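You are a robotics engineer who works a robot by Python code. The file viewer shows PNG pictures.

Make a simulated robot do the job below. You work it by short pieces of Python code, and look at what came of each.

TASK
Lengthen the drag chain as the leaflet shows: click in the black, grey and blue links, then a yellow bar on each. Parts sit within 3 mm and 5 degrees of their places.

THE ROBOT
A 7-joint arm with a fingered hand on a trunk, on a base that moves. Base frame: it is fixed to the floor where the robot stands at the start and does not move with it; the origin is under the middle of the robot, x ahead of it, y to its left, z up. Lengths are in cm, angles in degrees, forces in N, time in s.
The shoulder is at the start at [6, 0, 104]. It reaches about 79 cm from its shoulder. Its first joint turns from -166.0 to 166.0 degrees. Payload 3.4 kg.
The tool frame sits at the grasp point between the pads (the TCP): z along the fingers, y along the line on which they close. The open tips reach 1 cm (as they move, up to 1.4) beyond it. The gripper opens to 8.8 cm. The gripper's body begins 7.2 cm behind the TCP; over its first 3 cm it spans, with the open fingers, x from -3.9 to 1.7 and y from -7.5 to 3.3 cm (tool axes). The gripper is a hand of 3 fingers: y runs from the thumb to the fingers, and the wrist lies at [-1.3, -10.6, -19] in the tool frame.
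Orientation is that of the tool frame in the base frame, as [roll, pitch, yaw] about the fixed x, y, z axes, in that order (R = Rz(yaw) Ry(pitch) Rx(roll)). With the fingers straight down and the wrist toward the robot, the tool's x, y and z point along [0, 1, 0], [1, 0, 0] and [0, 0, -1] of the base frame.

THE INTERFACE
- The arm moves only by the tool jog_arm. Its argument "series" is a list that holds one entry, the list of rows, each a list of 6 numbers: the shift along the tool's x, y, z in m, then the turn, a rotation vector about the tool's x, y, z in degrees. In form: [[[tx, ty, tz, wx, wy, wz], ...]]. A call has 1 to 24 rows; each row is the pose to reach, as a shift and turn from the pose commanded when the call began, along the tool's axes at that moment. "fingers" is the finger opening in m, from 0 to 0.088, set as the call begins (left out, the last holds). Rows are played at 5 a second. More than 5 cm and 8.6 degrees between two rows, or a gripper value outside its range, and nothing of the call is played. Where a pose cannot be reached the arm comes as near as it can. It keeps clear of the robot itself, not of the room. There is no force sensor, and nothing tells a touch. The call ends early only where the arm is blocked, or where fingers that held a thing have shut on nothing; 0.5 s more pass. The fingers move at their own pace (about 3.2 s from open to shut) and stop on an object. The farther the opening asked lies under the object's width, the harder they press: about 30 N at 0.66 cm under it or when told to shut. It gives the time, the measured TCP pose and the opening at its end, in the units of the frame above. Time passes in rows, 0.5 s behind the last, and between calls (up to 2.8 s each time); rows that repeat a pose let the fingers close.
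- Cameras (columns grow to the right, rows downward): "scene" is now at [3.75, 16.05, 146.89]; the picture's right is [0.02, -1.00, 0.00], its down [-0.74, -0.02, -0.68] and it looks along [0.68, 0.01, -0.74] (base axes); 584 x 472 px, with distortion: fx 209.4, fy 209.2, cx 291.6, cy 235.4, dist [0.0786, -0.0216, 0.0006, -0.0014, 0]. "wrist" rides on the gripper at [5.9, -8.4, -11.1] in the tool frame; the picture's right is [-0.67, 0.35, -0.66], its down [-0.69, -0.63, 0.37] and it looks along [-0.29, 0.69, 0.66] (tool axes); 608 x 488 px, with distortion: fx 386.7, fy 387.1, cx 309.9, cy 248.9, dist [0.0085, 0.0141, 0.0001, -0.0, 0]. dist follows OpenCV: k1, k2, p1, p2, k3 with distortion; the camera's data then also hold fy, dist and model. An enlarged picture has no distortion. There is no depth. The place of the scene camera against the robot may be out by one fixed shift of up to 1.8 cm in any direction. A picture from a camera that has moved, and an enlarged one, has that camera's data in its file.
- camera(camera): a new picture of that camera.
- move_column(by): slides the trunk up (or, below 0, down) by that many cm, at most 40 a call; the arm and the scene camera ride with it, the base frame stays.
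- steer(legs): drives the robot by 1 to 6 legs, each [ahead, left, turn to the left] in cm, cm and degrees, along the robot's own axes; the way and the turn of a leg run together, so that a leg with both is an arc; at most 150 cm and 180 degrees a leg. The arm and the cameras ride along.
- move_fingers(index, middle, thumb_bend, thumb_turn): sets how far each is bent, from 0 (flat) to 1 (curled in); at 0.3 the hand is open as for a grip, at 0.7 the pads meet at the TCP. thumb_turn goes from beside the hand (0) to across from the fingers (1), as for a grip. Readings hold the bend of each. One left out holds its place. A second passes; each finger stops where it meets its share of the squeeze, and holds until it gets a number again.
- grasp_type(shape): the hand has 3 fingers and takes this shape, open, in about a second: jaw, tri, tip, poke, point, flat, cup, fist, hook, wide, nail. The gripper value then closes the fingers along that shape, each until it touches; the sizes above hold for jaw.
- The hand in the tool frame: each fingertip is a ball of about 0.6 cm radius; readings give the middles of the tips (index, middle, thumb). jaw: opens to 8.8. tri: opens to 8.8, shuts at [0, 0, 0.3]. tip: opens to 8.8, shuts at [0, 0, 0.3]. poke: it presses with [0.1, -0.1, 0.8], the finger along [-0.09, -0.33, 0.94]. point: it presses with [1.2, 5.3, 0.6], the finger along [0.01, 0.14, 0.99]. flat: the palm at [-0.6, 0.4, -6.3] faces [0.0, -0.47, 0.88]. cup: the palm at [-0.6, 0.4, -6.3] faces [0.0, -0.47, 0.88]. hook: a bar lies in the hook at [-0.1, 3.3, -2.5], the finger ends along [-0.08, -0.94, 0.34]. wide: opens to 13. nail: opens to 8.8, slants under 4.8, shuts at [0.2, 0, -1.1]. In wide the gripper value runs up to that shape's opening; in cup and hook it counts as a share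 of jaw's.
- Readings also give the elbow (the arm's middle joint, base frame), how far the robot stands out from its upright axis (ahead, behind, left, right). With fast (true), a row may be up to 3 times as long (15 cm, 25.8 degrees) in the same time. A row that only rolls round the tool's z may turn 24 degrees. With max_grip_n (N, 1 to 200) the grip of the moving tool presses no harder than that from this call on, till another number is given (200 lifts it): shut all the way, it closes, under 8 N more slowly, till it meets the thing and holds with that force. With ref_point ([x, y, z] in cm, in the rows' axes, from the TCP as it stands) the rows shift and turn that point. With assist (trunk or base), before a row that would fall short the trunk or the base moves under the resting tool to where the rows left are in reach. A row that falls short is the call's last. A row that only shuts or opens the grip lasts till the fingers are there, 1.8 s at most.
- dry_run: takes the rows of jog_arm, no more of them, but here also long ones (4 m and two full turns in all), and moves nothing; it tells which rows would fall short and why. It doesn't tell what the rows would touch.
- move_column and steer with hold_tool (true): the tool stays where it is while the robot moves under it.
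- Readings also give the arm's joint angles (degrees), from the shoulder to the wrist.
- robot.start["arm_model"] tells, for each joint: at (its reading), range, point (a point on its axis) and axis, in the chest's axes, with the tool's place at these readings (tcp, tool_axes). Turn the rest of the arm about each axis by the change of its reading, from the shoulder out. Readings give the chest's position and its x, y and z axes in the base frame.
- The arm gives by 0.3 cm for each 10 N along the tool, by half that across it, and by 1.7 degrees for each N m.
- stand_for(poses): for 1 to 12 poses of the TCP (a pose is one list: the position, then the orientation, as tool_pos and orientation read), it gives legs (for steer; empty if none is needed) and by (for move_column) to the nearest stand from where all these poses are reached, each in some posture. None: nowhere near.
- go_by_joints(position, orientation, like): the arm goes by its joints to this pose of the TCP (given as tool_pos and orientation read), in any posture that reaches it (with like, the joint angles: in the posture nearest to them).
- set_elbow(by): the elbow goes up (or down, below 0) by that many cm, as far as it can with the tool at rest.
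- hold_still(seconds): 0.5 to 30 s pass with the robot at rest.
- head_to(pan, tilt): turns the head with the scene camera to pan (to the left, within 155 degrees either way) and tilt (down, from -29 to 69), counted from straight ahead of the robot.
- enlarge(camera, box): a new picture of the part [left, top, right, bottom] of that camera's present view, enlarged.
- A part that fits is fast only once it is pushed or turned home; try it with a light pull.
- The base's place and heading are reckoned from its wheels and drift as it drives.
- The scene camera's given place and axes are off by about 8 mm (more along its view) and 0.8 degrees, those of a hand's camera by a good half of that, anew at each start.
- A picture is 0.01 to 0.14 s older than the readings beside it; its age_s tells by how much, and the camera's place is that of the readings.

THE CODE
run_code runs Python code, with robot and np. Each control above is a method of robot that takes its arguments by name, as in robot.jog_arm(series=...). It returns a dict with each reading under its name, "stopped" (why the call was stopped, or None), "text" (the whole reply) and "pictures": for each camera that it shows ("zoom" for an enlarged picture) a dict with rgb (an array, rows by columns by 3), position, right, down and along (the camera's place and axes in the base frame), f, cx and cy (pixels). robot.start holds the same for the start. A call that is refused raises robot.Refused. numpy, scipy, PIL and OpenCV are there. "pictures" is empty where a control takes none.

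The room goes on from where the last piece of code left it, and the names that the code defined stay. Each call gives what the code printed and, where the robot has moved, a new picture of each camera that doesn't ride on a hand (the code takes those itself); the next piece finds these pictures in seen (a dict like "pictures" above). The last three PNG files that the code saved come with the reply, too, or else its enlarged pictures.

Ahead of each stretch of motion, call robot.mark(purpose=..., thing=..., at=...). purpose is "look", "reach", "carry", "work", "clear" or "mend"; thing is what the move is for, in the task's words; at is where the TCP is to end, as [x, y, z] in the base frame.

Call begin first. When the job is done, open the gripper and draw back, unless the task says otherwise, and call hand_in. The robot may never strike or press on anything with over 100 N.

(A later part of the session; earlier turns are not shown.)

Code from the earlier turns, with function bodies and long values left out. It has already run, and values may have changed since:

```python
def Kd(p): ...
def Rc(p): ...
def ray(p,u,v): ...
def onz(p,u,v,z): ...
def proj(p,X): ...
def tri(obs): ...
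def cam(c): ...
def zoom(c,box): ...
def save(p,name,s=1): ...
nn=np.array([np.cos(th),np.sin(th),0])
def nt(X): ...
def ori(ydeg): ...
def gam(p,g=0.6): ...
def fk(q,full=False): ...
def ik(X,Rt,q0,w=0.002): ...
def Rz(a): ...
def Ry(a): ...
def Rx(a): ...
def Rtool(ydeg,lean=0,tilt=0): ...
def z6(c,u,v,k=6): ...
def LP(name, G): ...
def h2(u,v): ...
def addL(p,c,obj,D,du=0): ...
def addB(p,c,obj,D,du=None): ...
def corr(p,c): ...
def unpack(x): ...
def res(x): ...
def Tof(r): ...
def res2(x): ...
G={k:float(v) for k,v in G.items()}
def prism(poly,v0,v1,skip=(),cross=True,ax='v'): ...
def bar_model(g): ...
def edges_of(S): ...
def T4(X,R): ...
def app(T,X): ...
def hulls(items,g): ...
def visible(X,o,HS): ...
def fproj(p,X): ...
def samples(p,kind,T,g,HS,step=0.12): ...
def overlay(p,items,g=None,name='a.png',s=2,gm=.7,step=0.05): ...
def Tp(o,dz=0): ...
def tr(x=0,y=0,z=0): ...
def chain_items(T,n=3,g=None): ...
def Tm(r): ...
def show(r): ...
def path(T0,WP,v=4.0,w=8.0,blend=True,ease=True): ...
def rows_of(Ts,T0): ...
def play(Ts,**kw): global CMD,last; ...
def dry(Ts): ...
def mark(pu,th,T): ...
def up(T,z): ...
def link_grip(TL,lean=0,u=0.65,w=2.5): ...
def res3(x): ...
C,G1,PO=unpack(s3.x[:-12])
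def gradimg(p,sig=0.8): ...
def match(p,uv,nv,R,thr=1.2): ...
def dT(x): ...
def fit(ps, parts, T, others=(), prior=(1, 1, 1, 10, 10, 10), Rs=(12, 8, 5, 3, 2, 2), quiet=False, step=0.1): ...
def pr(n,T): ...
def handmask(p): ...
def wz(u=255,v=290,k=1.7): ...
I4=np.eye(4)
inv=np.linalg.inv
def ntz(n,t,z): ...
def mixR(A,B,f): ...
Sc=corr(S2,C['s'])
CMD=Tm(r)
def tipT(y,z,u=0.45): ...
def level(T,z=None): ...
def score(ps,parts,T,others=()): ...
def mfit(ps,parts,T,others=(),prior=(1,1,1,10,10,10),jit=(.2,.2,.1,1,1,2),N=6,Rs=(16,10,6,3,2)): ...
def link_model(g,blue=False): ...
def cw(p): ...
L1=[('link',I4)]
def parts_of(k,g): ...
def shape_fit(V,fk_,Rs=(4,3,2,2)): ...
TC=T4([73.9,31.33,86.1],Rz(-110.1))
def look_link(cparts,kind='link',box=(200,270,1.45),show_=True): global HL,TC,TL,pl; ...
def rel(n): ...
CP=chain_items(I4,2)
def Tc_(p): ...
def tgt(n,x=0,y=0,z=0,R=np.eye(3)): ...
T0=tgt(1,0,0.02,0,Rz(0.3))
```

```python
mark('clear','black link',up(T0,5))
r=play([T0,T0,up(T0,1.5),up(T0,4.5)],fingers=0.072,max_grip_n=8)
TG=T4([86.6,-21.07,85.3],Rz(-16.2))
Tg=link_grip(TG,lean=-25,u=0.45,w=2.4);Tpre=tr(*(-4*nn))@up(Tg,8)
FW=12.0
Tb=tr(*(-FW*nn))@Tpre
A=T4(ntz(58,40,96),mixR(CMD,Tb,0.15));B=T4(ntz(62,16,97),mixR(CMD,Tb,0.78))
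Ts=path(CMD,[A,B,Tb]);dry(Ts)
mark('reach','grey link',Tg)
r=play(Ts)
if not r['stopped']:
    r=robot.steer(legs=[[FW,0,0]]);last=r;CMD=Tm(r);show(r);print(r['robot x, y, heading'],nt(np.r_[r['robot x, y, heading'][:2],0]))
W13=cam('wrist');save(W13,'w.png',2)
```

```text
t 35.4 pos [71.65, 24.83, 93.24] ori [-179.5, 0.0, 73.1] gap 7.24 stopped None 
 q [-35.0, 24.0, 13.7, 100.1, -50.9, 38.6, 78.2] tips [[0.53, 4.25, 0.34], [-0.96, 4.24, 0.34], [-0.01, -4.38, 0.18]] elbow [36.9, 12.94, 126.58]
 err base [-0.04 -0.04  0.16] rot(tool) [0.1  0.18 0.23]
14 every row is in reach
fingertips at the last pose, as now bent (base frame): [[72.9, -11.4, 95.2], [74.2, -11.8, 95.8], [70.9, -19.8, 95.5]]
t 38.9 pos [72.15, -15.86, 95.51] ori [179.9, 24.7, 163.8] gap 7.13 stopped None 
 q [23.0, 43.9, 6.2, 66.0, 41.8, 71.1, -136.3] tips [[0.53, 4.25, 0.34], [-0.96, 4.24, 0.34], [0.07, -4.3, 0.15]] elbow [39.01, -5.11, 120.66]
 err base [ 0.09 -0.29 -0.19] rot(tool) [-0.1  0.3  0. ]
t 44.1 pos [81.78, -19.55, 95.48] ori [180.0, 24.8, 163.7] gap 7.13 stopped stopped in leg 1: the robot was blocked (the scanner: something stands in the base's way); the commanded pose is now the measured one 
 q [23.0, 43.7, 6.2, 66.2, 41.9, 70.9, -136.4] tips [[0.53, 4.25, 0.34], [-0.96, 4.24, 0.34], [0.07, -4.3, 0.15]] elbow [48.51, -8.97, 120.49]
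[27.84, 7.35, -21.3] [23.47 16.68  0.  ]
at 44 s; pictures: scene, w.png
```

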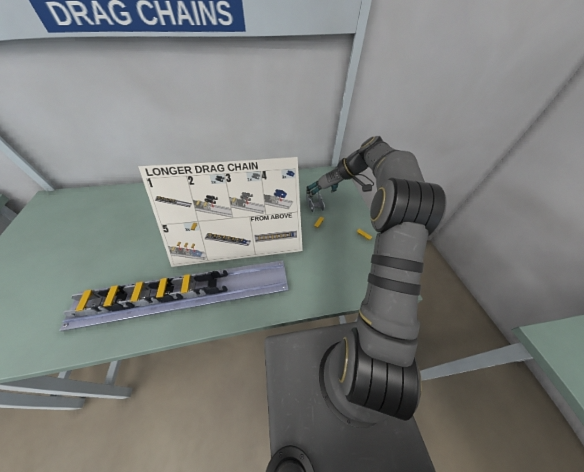

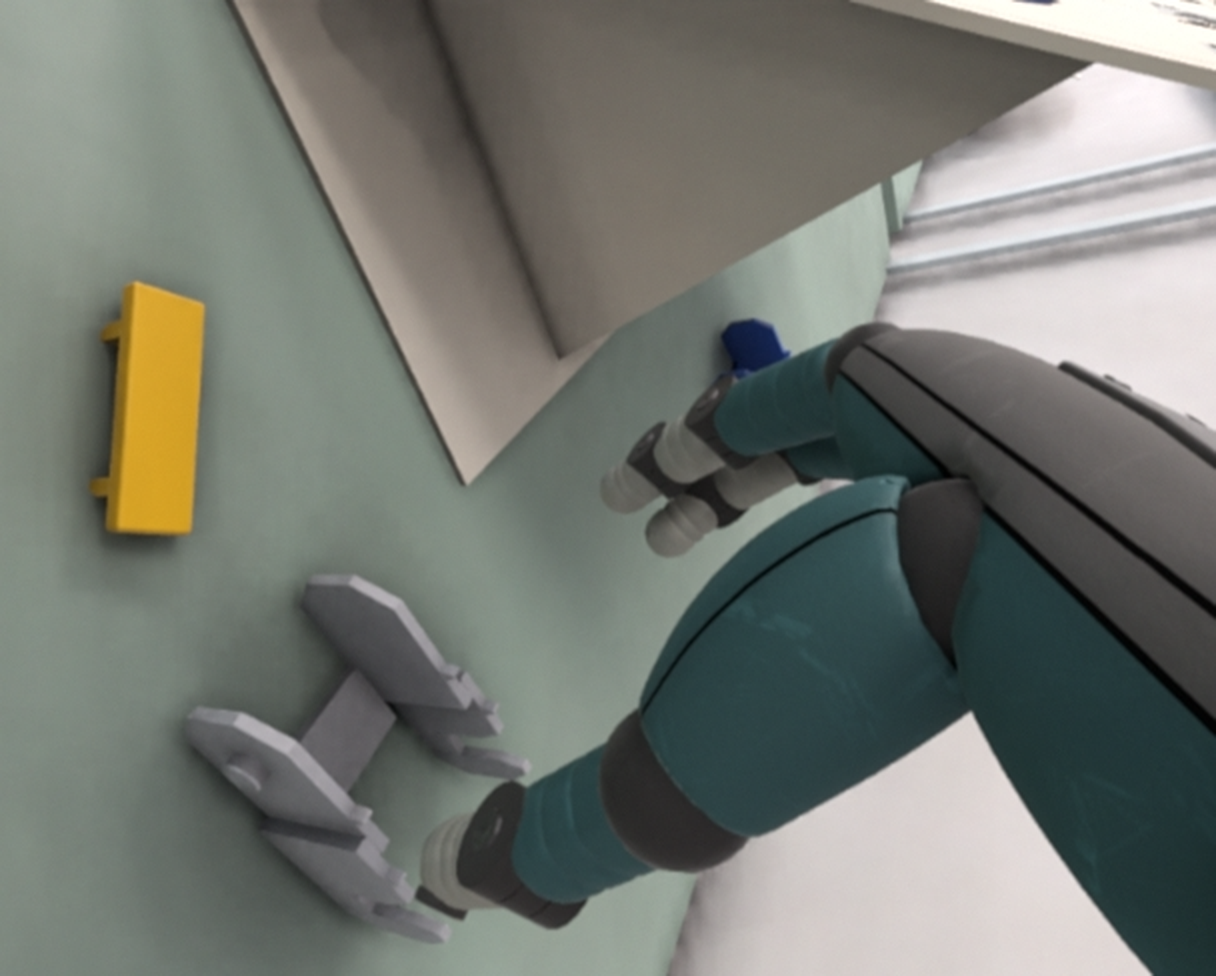

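```python
p13=wz(170,365,2.0);pb13=corr(z6('wrist',380,180,6),C['w']);py13=wz(75,205,3.2);Wc13=corr(W13,C['w'])
TG=mfit([p13],L1,TG,jit=(.4,.4,.1,.2,.2,1),prior=(1,1,.3,1,1,5),N=10);pr('grey',TG)
overlay(p13,[('link',TG)]);save(gam(pb13,.6),'b.png',2)
for n,uv in dict(blue=(724,335),basecorner=(467,483),base2=(232,2),strut=(561,357),backedge=(884,290),backedge2=(665,960)).items(): print(n,nt(onz(Wc13,*h2(*uv),85.3+(0.9 if n=='blue' else 0.2))))
Tg=link_grip(level(TG),lean=-25,u=0.45,w=2.4)
Ts=path(CMD,[up(Tg,4),Tg],v=[2.5,1.8]);dry(Ts)
S13=cam('scene');Sc13=corr(S13,C['s'])
# leaflet top corners on the 30 degree plane
for uv in [(298.5,158),(138.5,166.5)]:
    o,rr=ray(Sc,*uv);N_=np.cos(np.radians(30))*nn-np.sin(np.radians(30))*np.array([0,0,1.]);P0=ntz(67.2,40,85.3);print(nt(o+rr*((P0-o)@N_)/(rr@N_)))
```

```text
scores [0.71, 0.71, 0.71, 0.71, 0.71, 0.71, 0.34, 0.2, 0.19, 0.19]
fit d [-0.    0.    0.    0.01  0.01 -0.  ] n 1126 / 1192 med 0.2 sd [0.01 0.01 0.01 0.08 0.12 0.04]
grey [ 86.35 -21.04  85.3 ] [  0.03   0.08 -16.32]
blue [91.83 45.85 86.2 ]
basecorner [85.59 20.16 85.5 ]
base2 [70.52 20.41 85.5 ]
strut [84.83 28.71 85.5 ]
backedge [113.96 108.36  85.5 ]
backedge2 [112.83  17.61  85.5 ]
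6 every row is in reach
fingertips at the last pose, as now bent (base frame): [[87.7, -17.0, 87.2], [89.0, -17.3, 87.9], [85.7, -25.2, 87.5]]
[ 82.23  19.89 111.34]
[ 82.59  62.14 111.95]
at 44 s; pictures: scene, a.png, b.png
```

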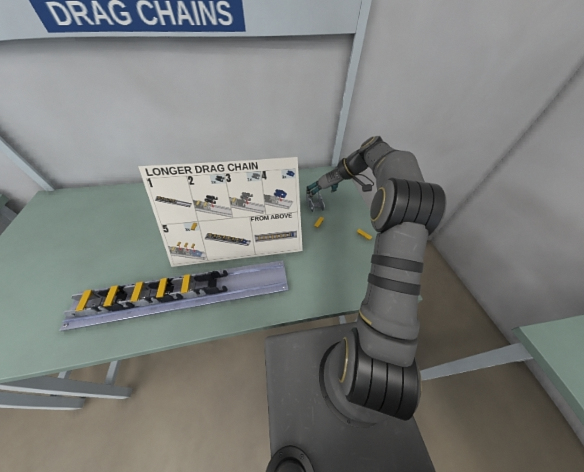

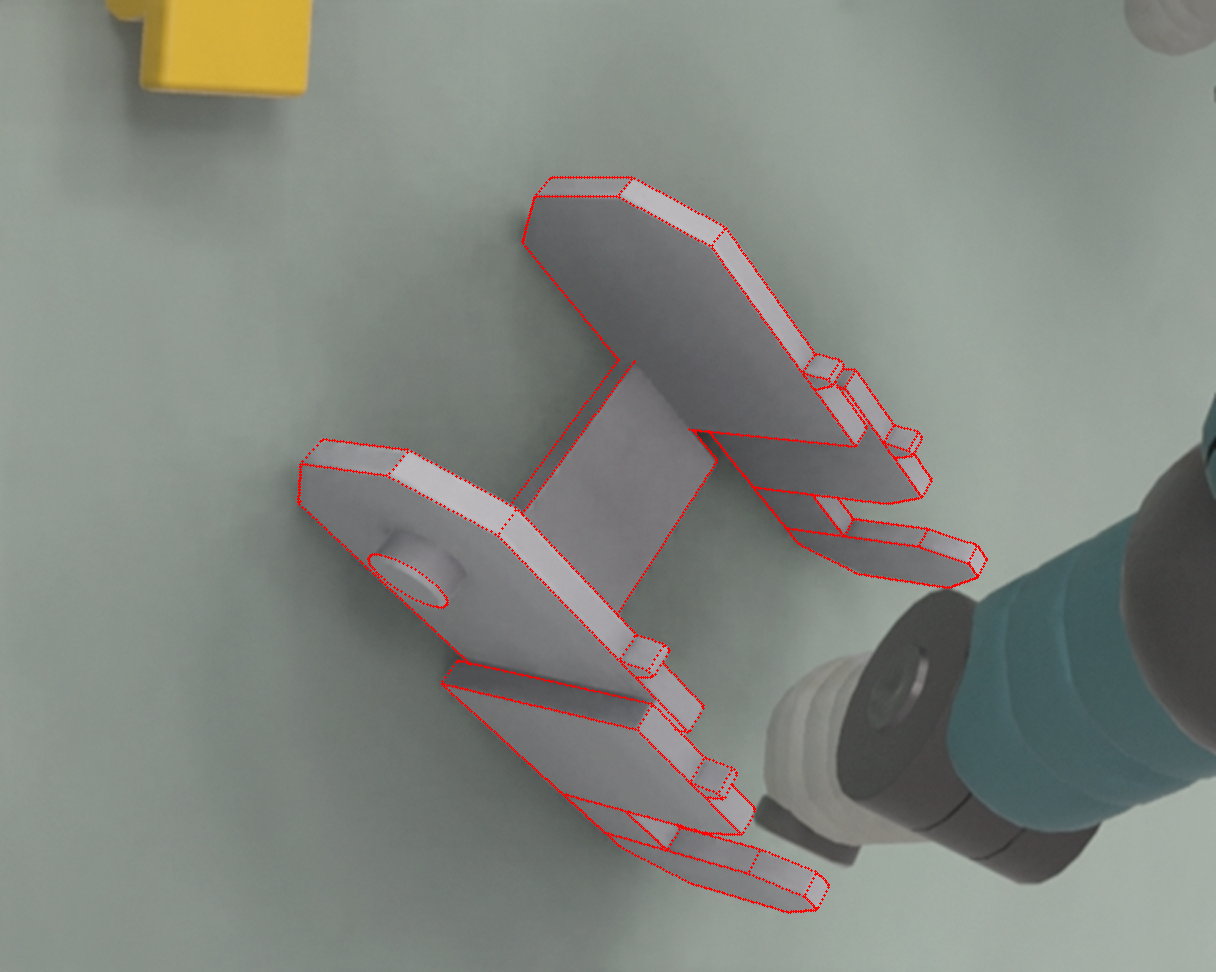

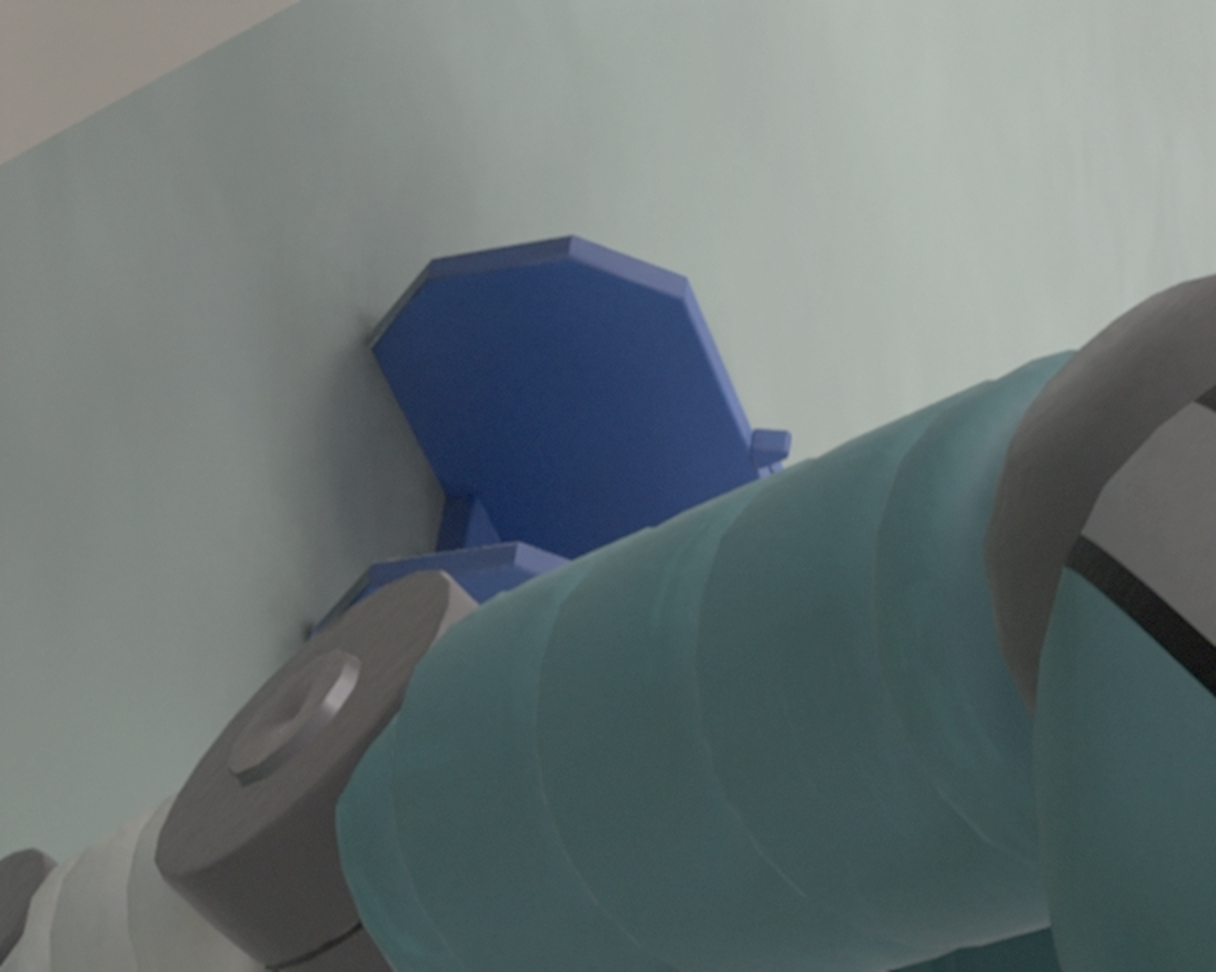

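```python
mark('reach','grey link',Tg)
r=play(Ts)
p14=wz();T=mfit([p14],L1,TG);pr('grey',T);pr('in hand',inv(Tm(last))@T);pr('tool in link',inv(T)@Tm(last))
W14=cam('wrist');save(W14,'w.png',2)
```

```text
t 45.8 pos [86.85, -21.14, 87.65] ori [180.0, 24.8, 163.7] gap 7.13 stopped None 
 q [19.8, 65.5, 6.4, 42.7, 40.0, 70.9, -133.8] tips [[0.53, 4.25, 0.34], [-0.96, 4.24, 0.34], [0.07, -4.3, 0.15]] elbow [52.87, -11.14, 111.88]
 err base [ 0.07  0.02 -0.05] rot(tool) [-0.01  0.2  -0.02]
scores [0.65, 0.65, 0.65, 0.65, 0.65, 0.28]
fit d [-0.   -0.    0.    0.02 -0.   -0.01] n 817 / 880 med 0.28 sd [0.01 0.01 0.01 0.08 0.11 0.05]
grey [ 86.4  -21.12  85.28] [ -0.02   0.13 -16.35]
in hand [ 1.4  -0.11  1.97] [ 179.96  -24.93 -179.94]
tool in link [0.44 0.11 2.37] [ 179.98   24.93 -179.96]
at 46 s; pictures: scene, w.png
```

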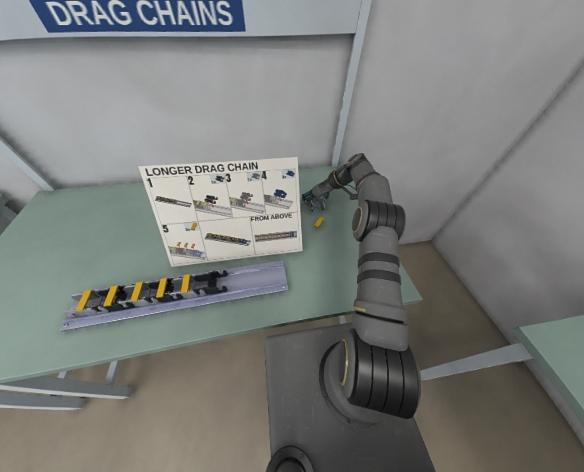

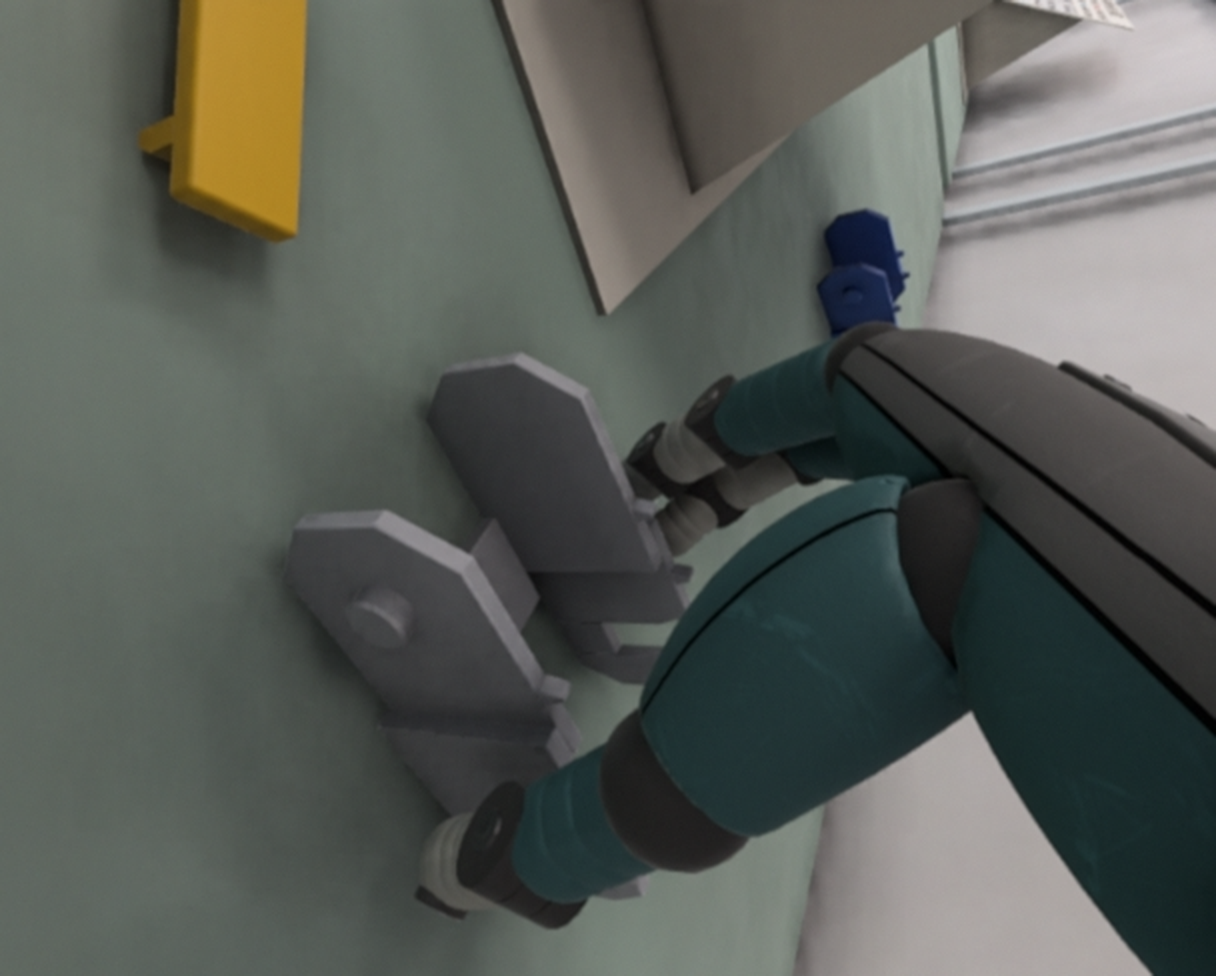

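```python
pb14=corr(z6('wrist',430,138,6),C['w']);pb14['mask']=handmask(pb14);pb13['mask']=handmask(pb13);Wc14=corr(W14,C['w'])
pstr=corr(z6('wrist',400,80,2.5),C['w'])
Pa=onz(pb13,*h2(372,348),85.3);Pb=onz(pb13,*h2(311,636),85.3);Pc=onz(pb13,*h2(443,492),85.3);print(nt(Pa),nt(Pb),nt(Pc))
yw=np.degrees(np.arctan2(*(Pa-Pb)[1::-1]))-90
TU=T4(Pa-Rz(yw)@[-3.685,1.95,0],Rz(yw))
TU=mfit([pb13,pb14],[('blue',I4)],TU,jit=(.1,.2,.05,.1,.1,1),prior=(1,1,.2,.5,.5,5),N=10);pr('blue',TU);print(nt(TU[:3,3]))
overlay(pb14,[('blue',TU)],name='b.png')
for n,uv in dict(basecorner=(606,313),strut=(693,191),backedge=(940,235),backedge2=(795,970)).items(): print(n,nt(onz(Wc14,*h2(*uv),85.4)))
r=play([CMD],fingers=0.0,max_grip_n=8)
p15=wz();T=mfit([p15],L1,TG);HL=inv(Tm(last))@T;pr('in hand',HL);pr('tool in link',inv(HL))
overlay(p15,[('link',T)])
```

```text
[92.58 47.47 85.3 ] [94.15 43.63 85.3 ] [94.81 48.38 85.3 ]
scores [0.34, 0.31, 0.31, 0.31, 0.31, 0.31, 0.31, 0.31, 0.31, 0.31]
fit d [-0.03 -0.06  0.01  0.03 -0.07 -0.25] n 710 / 1342 med 0.38 sd [0.02 0.02 0.01 0.06 0.1  0.1 ]
blue [107.38  10.2   85.22] [0.13 0.13 2.88]
[96.93 47.33 85.22]
basecorner [85.71 20.2  85.4 ]
strut [84.9  28.92 85.4 ]
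backedge [113.21 107.9   85.4 ]
backedge2 [113.77  16.89  85.4 ]
t 47.4 pos [86.86, -21.15, 87.68] ori [180.0, 24.8, 163.7] gap 4.98 stopped None 
 q [19.8, 65.4, 6.4, 42.7, 40.0, 70.9, -133.8] tips [[0.54, 3.23, 0.46], [-0.95, 3.19, 0.2], [0.01, -3.02, 0.18]] elbow [52.87, -11.14, 111.88]
 err base [ 0.08  0.01 -0.02] rot(tool) [-0.01  0.2  -0.02]
scores [0.66, 0.66, 0.66, 0.66, 0.66, 0.31]
fit d [ 0.    0.    0.    0.01 -0.01  0.  ] n 835 / 896 med 0.29 sd [0.01 0.01 0.01 0.08 0.1  0.05]
in hand [1.43 0.   1.98] [ 179.72  -24.95 -179.52]
tool in link [ 0.46 -0.    2.4 ] [ 179.91   24.95 -179.6 ]
at 47 s; pictures: scene, b.png, a.png
```

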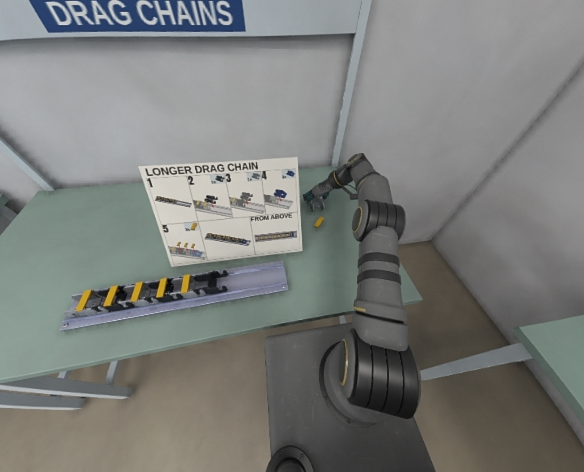

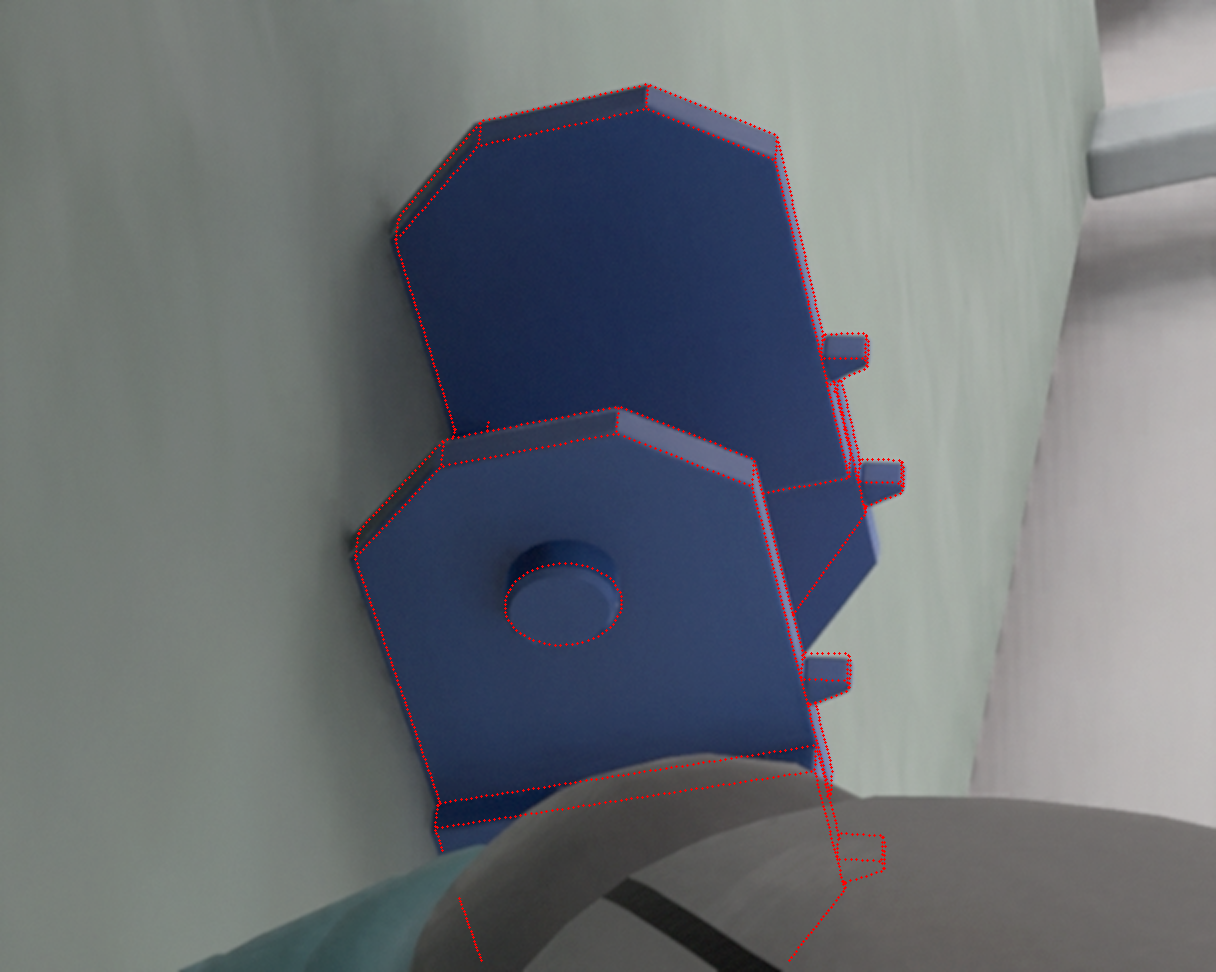

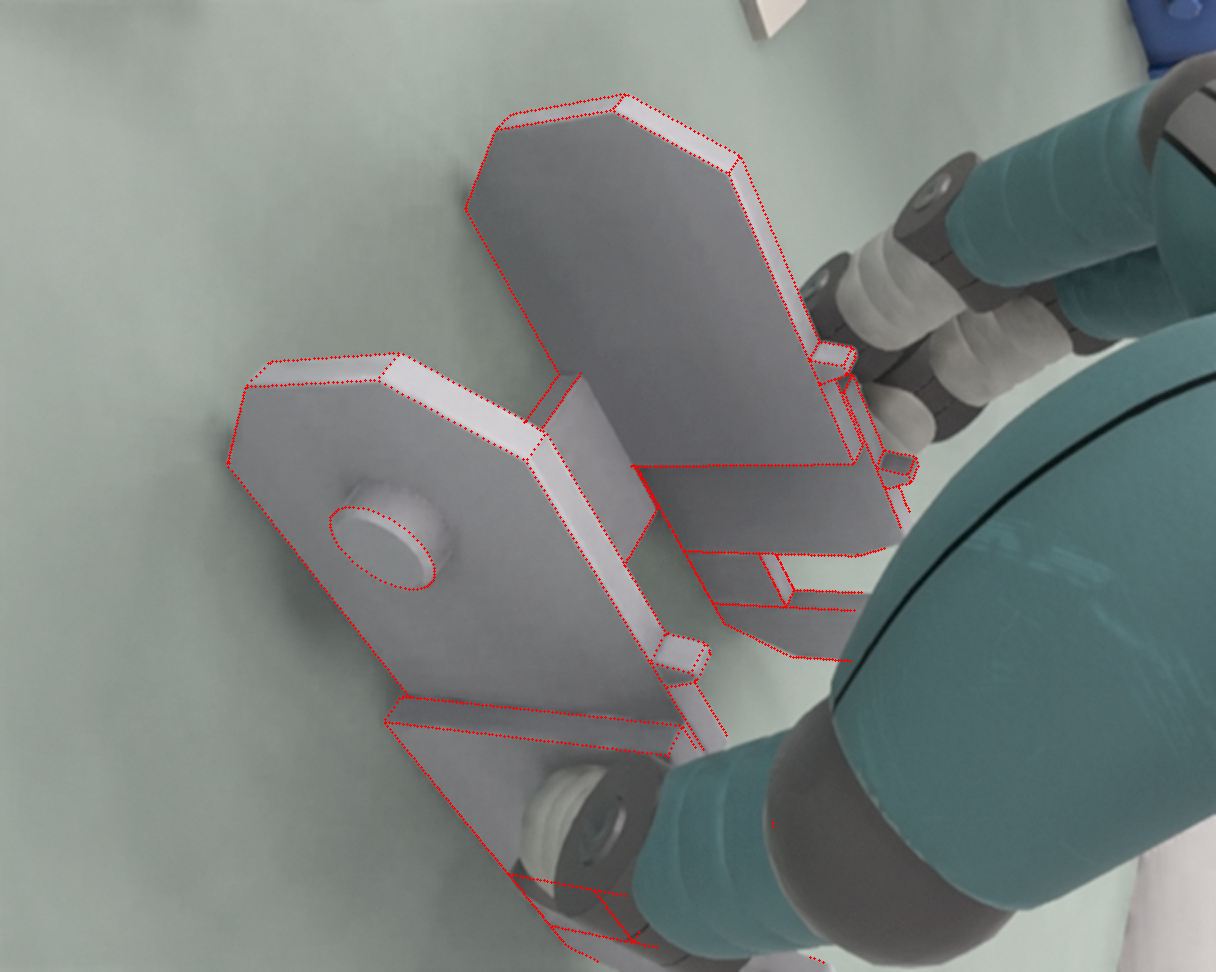

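```python
G['bu']=1.95
TC=level(TC);Tpl=TC@tr(12)@inv(HL)
mark('carry','grey link',Tpl)
r=play(path(CMD,[up(CMD,2.3),tr(*(-12*nn))@up(CMD,3.0)],v=[1.5,3.5]))
p16=wz();T=mfit([p16],L1,Tm(last)@HL);HL=inv(Tm(last))@T;pr('tool in link',inv(HL))
if not r['stopped']:
    r=robot.steer(legs=[[-11,4,0]]);last=r;CMD=Tm(r);show(r);print(r['robot x, y, heading'],nt(np.r_[r['robot x, y, heading'][:2],0]))
p16=wz();T=mfit([p16],L1,Tm(last)@HL);HL=inv(Tm(last))@T;pr('tool in link',inv(HL))
overlay(p16,[('link',T)])
Tpre=TC@tr(12,0,4.1)@inv(HL)
B=T4(ntz(59.5,19,91),mixR(CMD,Tpre,0.3));B2=TC@tr(16,0,4.3)@inv(HL);B2[:3,:3]=mixR(CMD,Tpre,0.92)
Ts=path(CMD,[B,B2,Tpre],v=[3.5,3.5,2]);dry(Ts)
```

```text
t 49.1 pos [75.57, -16.7, 90.7] ori [179.9, 25.1, 163.5] gap 4.99 stopped None 
 q [30.0, 33.4, 10.5, 93.1, 45.0, 60.2, -150.0] tips [[0.52, 3.13, 0.41], [-0.95, 3.19, 0.2], [0.01, -3.12, 0.28]] elbow [44.77, -7.65, 123.71]
 err base [ 0.02  0.24 -0.  ] rot(tool) [-0.02 -0.1   0.16]
scores [0.69, 0.69, 0.69, 0.69, 0.69, 0.33]
fit d [ 0. -0.  0.  0. -0. -0.] n 831 / 890 med 0.27 sd [0.01 0.01 0.01 0.07 0.1  0.05]
tool in link [0.42 0.   2.43] [ 179.97   23.49 -179.77]
t 50.5 pos [66.61, -9.3, 90.72] ori [-179.9, 24.9, 163.5] gap 4.99 stopped None 
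 q [29.9, 33.6, 10.5, 92.8, 44.9, 60.4, -149.7] tips [[0.52, 3.13, 0.41], [-0.95, 3.19, 0.2], [0.01, -3.12, 0.28]] elbow [36.04, -0.31, 123.77]
[19.54, 14.85, -21.3] [13.07 20.78  0.  ]
scores [0.63, 0.63, 0.63, 0.63, 0.63, 0.63]
fit d [ 0.    0.   -0.    0.02  0.01  0.  ] n 822 / 914 med 0.25 sd [0.01 0.01 0.01 0.07 0.1  0.06]
tool in link [ 0.35 -0.06  2.36] [-179.74   23.41 -179.5 ]
14 every row is in reach
fingertips at the last pose, as now bent (base frame): [[72.6, 19.1, 92.1], [72.3, 17.9, 92.7], [66.6, 20.8, 92.4]]
at 51 s; pictures: scene, a.png
```

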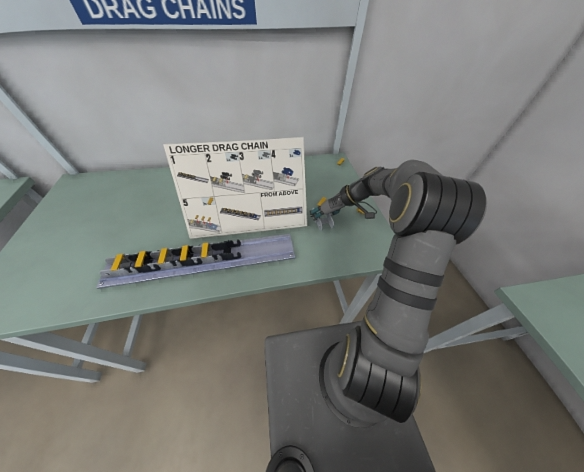

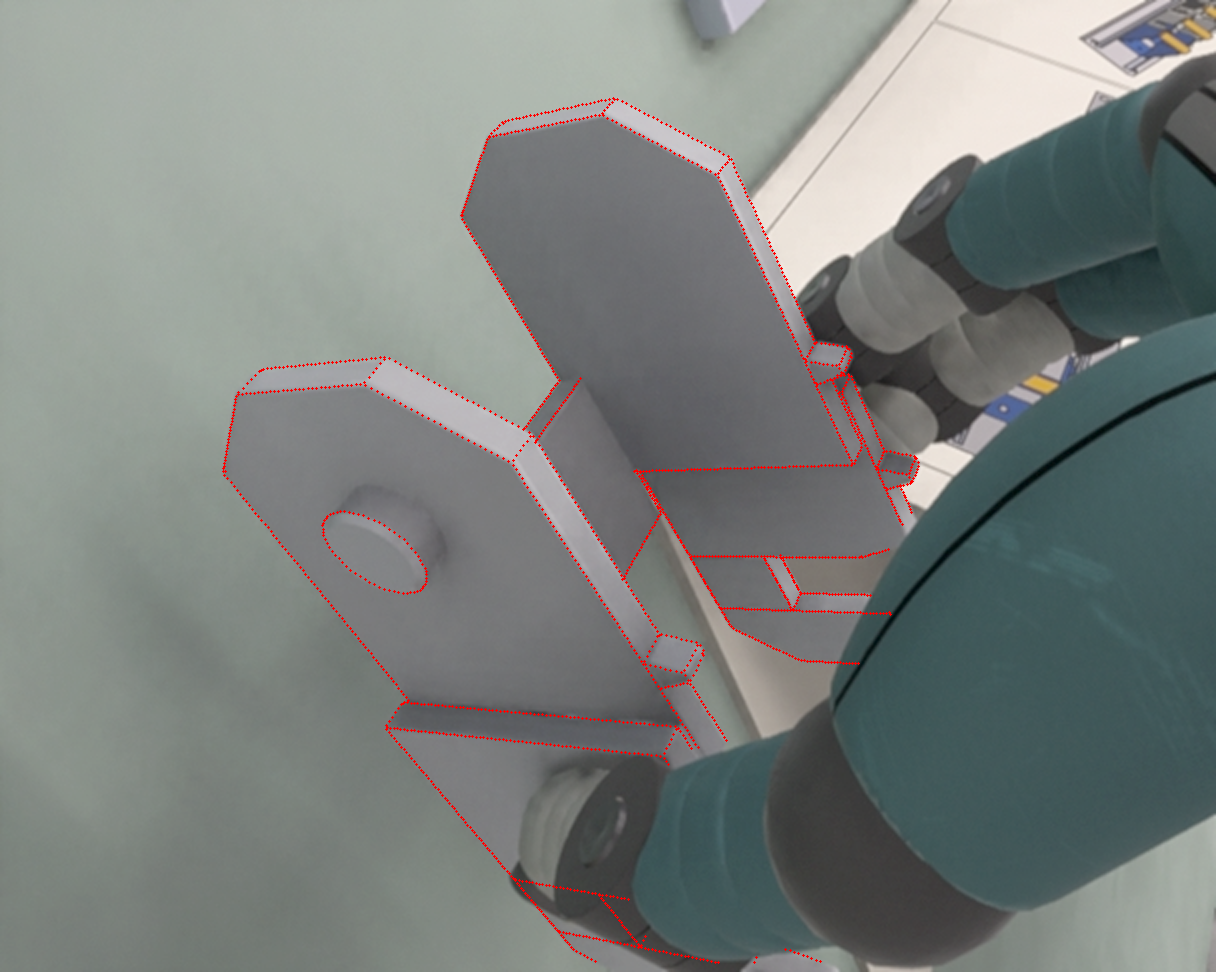

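```python
r=play(Ts)
CP=chain_items(I4,1)+[('link',tr(6,0.08,-0.08)@T4([0,0,0],Rz(0.6)))]
TC=TC@tr(6);CP=[('link',I4)]
pl=wz(200,270,1.3)
TL=mfit([pl],L1,Tm(last)@HL)
TC=mfit([pl],CP+chain_items(tr(-6,0,0.06),1),TC,others=[('link',TL)],jit=(.4,.4,.1,.2,.2,.5),N=12)
CP=CP+chain_items(tr(-6,0,0.06),1)
look_link(CP,box=(200,270,1.3));D=rel(1)
```

```text
t 53.7 pos [69.48, 19.91, 92.73] ori [-179.4, 23.6, 70.6] gap 4.98 stopped None 
 q [-13.9, 28.8, 38.0, 102.7, 110.1, -63.6, -103.3] tips [[0.59, 3.09, 0.36], [-0.95, 3.19, 0.2], [-0.07, -3.03, 0.15]] elbow [39.65, 13.13, 125.47]
 err base [-0.08  0.15  0.15] rot(tool) [ 0.22 -0.19 -0.26]
scores [0.59, 0.59, 0.59, 0.59, 0.59, 0.59]
fit d [ 0.    0.    0.    0.02 -0.01  0.  ] n 844 / 967 med 0.31 sd [0.01 0.01 0.01 0.1  0.14 0.07]
scores [0.67, 0.67, 0.67, 0.67, 0.67, 0.48, 0.39, 0.38, 0.35, 0.22, 0.22, 0.21]
fit d [-0.   -0.    0.   -0.01 -0.01  0.01] n 962 / 1065 med 0.29 sd [0.01 0.01 0.01 0.09 0.12 0.06]
scores [0.6, 0.6, 0.6, 0.6, 0.6, 0.6]
fit d [ 0.    0.    0.    0.02 -0.01  0.  ] n 846 / 960 med 0.31 sd [0.01 0.01 0.01 0.1  0.14 0.07]
in hand [1.41 0.11 1.98] [-179.97  -23.57  179.89]
scores [0.68, 0.68, 0.68, 0.68, 0.68, 0.68]
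fit d [-0.   -0.    0.   -0.01 -0.    0.01] n 965 / 1065 med 0.29 sd [0.01 0.01 0.01 0.09 0.11 0.06]
chain [71.83 25.79 86.35] [   0.33    0.05 -110.51]
link rel. its place [-0.17 -0.03  4.  ] [-0.89 -0.07  0.97]
pin [-0.18 -0.06  4.  ] nose [-0.17 -0.1   4.  ] tail [-0.17  0.03  4.01]
at 54 s; pictures: scene, a.png
```

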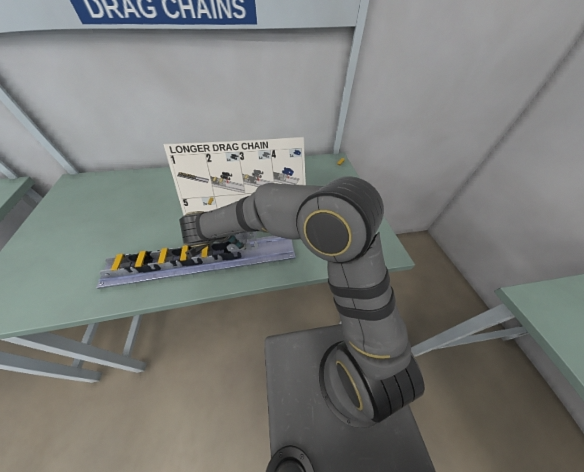

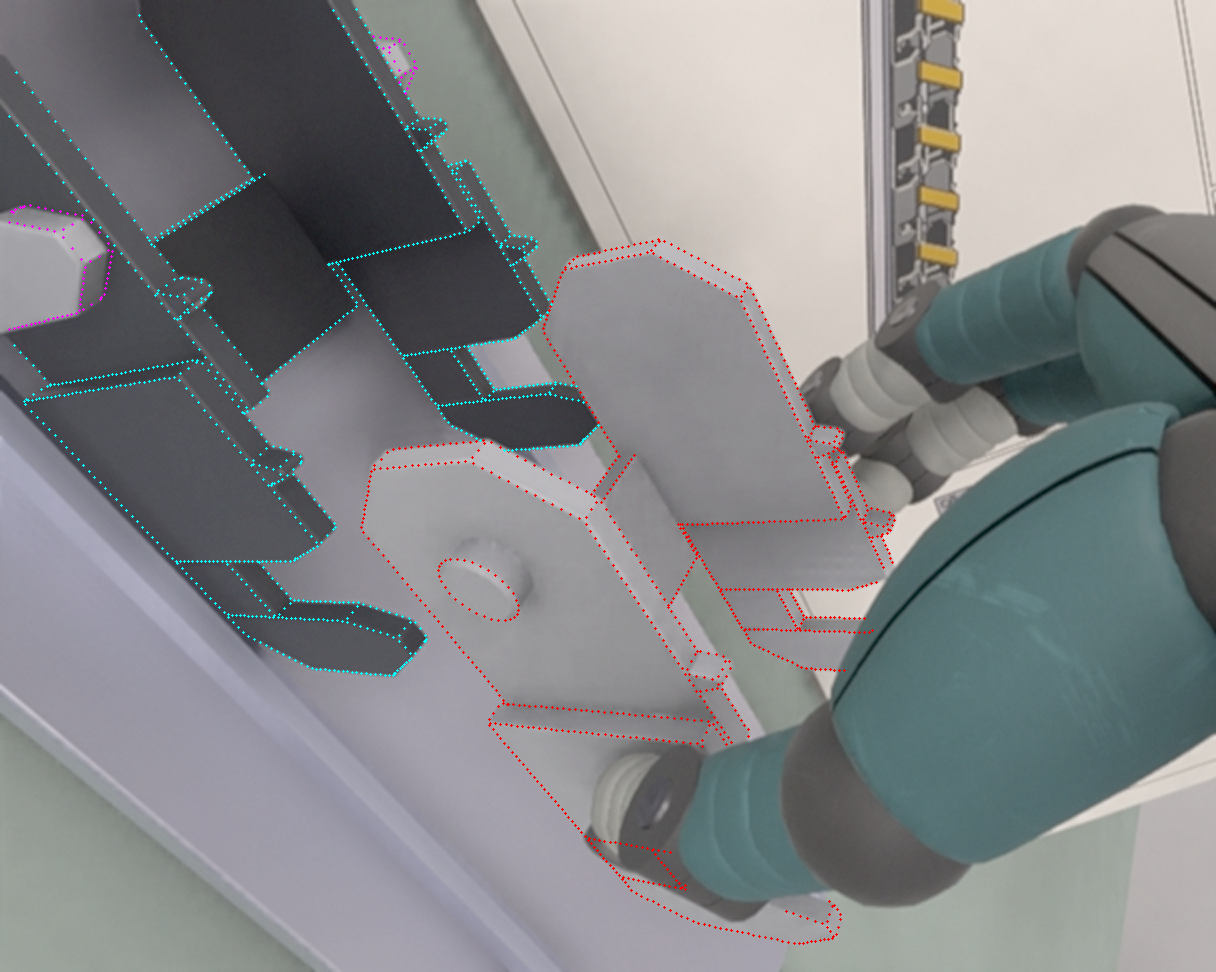

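```python
r=play([tgt(1,0,0,z,Rz(-0.3)) for z in (3.85,3.65,3.3)])
look_link(CP,box=(200,270,1.3));D=rel(1)
```

```text
t 54.8 pos [69.46, 19.67, 92.07] ori [179.1, 23.2, 68.7] gap 4.98 stopped None 
 q [-14.8, 29.5, 37.1, 103.3, 108.6, -63.8, -99.9] tips [[0.59, 3.09, 0.36], [-0.95, 3.19, 0.2], [-0.07, -3.03, 0.15]] elbow [39.65, 12.94, 125.49]
 err base [-0.03  0.07  0.19] rot(tool) [-0.21  0.13 -0.04]
scores [0.63, 0.38, 0.37, 0.35, 0.34, 0.34]
fit d [ 0.   -0.    0.    0.01 -0.02 -0.01] n 850 / 938 med 0.32 sd [0.01 0.01 0.01 0.1  0.13 0.07]
in hand [ 1.59 -0.02  2.15] [ 179.65  -23.35 -180.  ]
scores [0.67, 0.67, 0.67, 0.67, 0.36, 0.35]
fit d [-0.   -0.    0.   -0.01  0.01  0.02] n 932 / 1028 med 0.3 sd [0.01 0.01 0.01 0.08 0.11 0.06]
chain [71.76 25.82 86.15] [   0.28    0.08 -110.5 ]
link rel. its place [-0.05  0.04  3.32] [ 0.2   0.07 -0.44]
pin [-0.05  0.06  3.33] nose [-0.05  0.07  3.33] tail [-0.05  0.01  3.32]
at 55 s; pictures: scene, a.png
```

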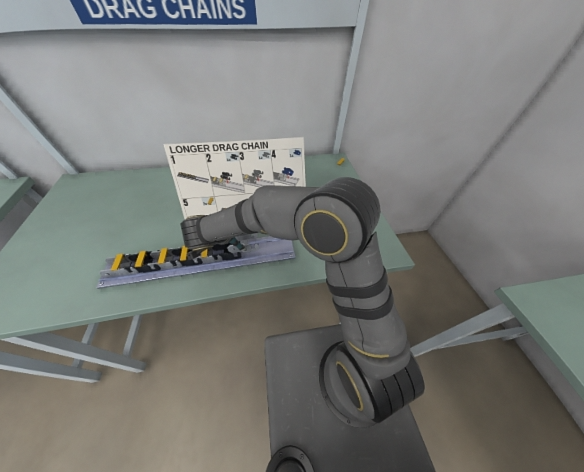

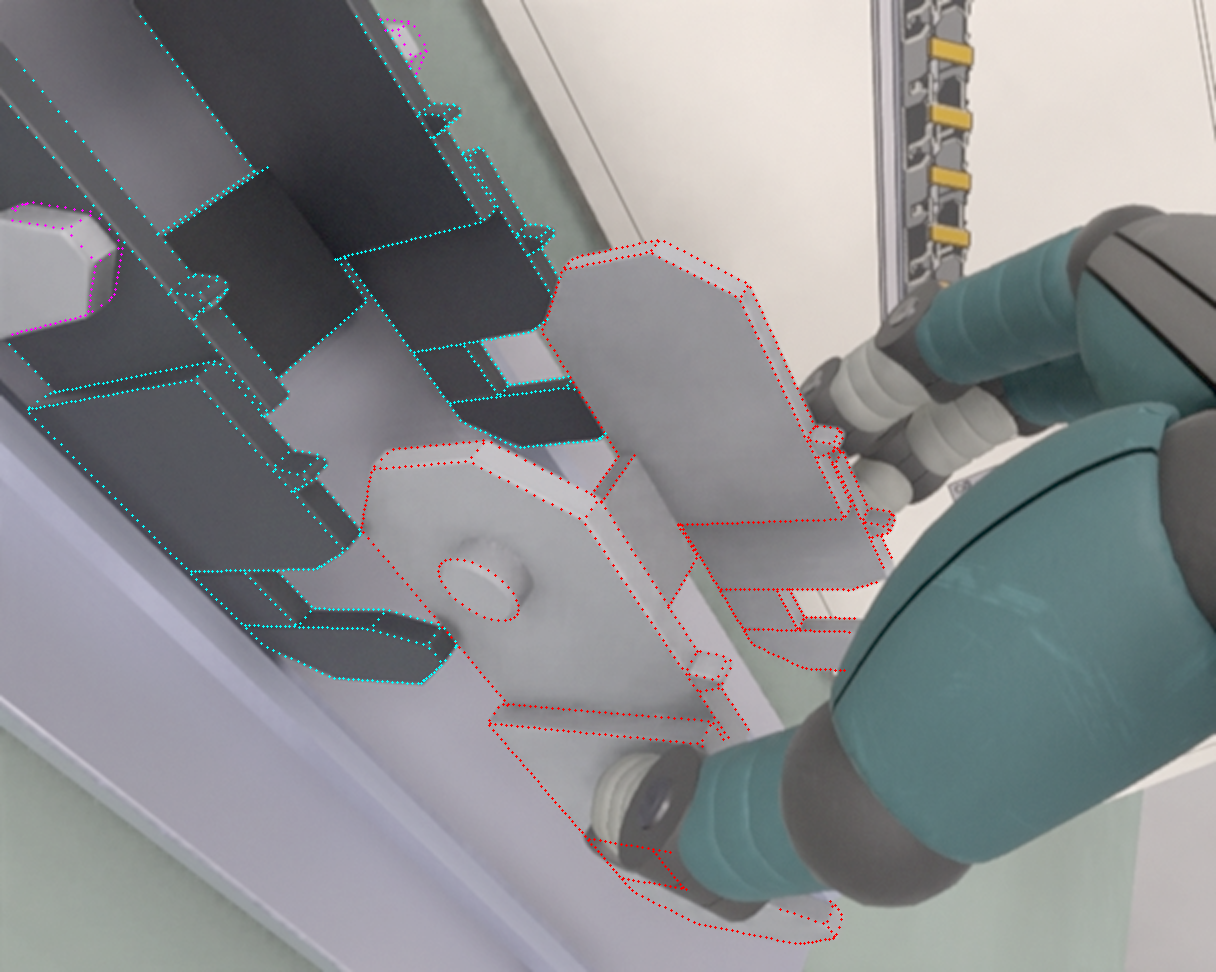

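```python
mark('work','grey link',tgt(1))
r=play([tgt(1,0,-0.02,z,Rz(-0.3)) for z in (2.9,2.2,1.5,0.9,0.4,0.08)])
look_link(CP,box=(200,270,1.3));D=rel(1)
if abs(D[2,3])<0.25:
    T0=tgt(1,0,-0.02,0.08,Rz(-0.3))
    r=play([T0,up(T0,-0.25),up(T0,-0.5),up(T0,-0.75)],fingers=0.0,max_grip_n=22)
    look_link(CP,box=(200,270,1.3));D=rel(1)
```

```text
t 56.4 pos [69.56, 19.74, 88.74] ori [179.1, 23.2, 68.7] gap 4.93 stopped None 
 q [-16.3, 33.5, 35.2, 104.4, 104.5, -62.2, -94.9] tips [[0.45, 3.19, 0.27], [-1.03, 3.18, 0.32], [-0.04, -3.07, 0.22]] elbow [41.37, 13.06, 124.32]
 err base [0.12 0.17 0.1 ] rot(tool) [-0.34  0.19  0.17]
scores [0.61, 0.52, 0.39, 0.36, 0.34, 0.3]
fit d [-0.02 -0.02  0.03  0.09  0.53  0.24] n 789 / 851 med 0.37 sd [0.01 0.01 0.01 0.1  0.14 0.09]
in hand [ 1.31 -0.1   2.1 ] [ 180.    -24.22 -179.76]
scores [0.61, 0.61, 0.6, 0.6, 0.49, 0.29]
fit d [ 0.    0.   -0.   -0.02  0.02  0.03] n 816 / 915 med 0.37 sd [0.01 0.01 0.01 0.09 0.11 0.07]
chain [71.75 25.69 86.2 ] [   0.38    0.51 -110.72]
link rel. its place [-0.04 -0.    0.15] [ 0.54  0.5  -0.43]
pin [-0.02  0.01  0.17] nose [-0.04  0.03  0.18] tail [-0.04 -0.03  0.11]
t 57.5 pos [69.46, 19.82, 88.37] ori [179.6, 23.9, 68.6] gap 4.43 stopped None 
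 q [-16.7, 34.4, 34.9, 103.8, 104.4, -62.7, -95.1] tips [[0.45, 3.19, 0.27], [-0.87, 3.14, 0.32], [-0.08, -2.87, 0.15]] elbow [41.91, 13.13, 123.83]
 err base [0.02 0.27 0.54] rot(tool) [-0.24 -0.    0.6 ]
scores [0.42, 0.42, 0.42, 0.41, 0.4, 0.27]
fit d [ 0.   -0.01  0.01  0.   -0.18 -0.18] n 557 / 837 med 0.43 sd [0.01 0.01 0.01 0.14 0.21 0.16]
in hand [ 1.41 -0.19  1.68] [-177.54  -23.92  179.98]
scores [0.63, 0.63, 0.63, 0.63, 0.51, 0.49]
fit d [-0.   -0.01  0.   -0.03 -0.02 -0.01] n 755 / 782 med 0.44 sd [0.01 0.01 0.01 0.08 0.11 0.08]
chain [71.92 25.71 85.99] [   0.4     0.   -110.35]
link rel. its place [-0.23 -0.42  0.28] [ 2.41  0.01 -0.86]
pin [-0.23 -0.45  0.28] nose [-0.23 -0.36  0.28] tail [-0.23 -0.48  0.28]
at 57 s; pictures: scene, a.png
```

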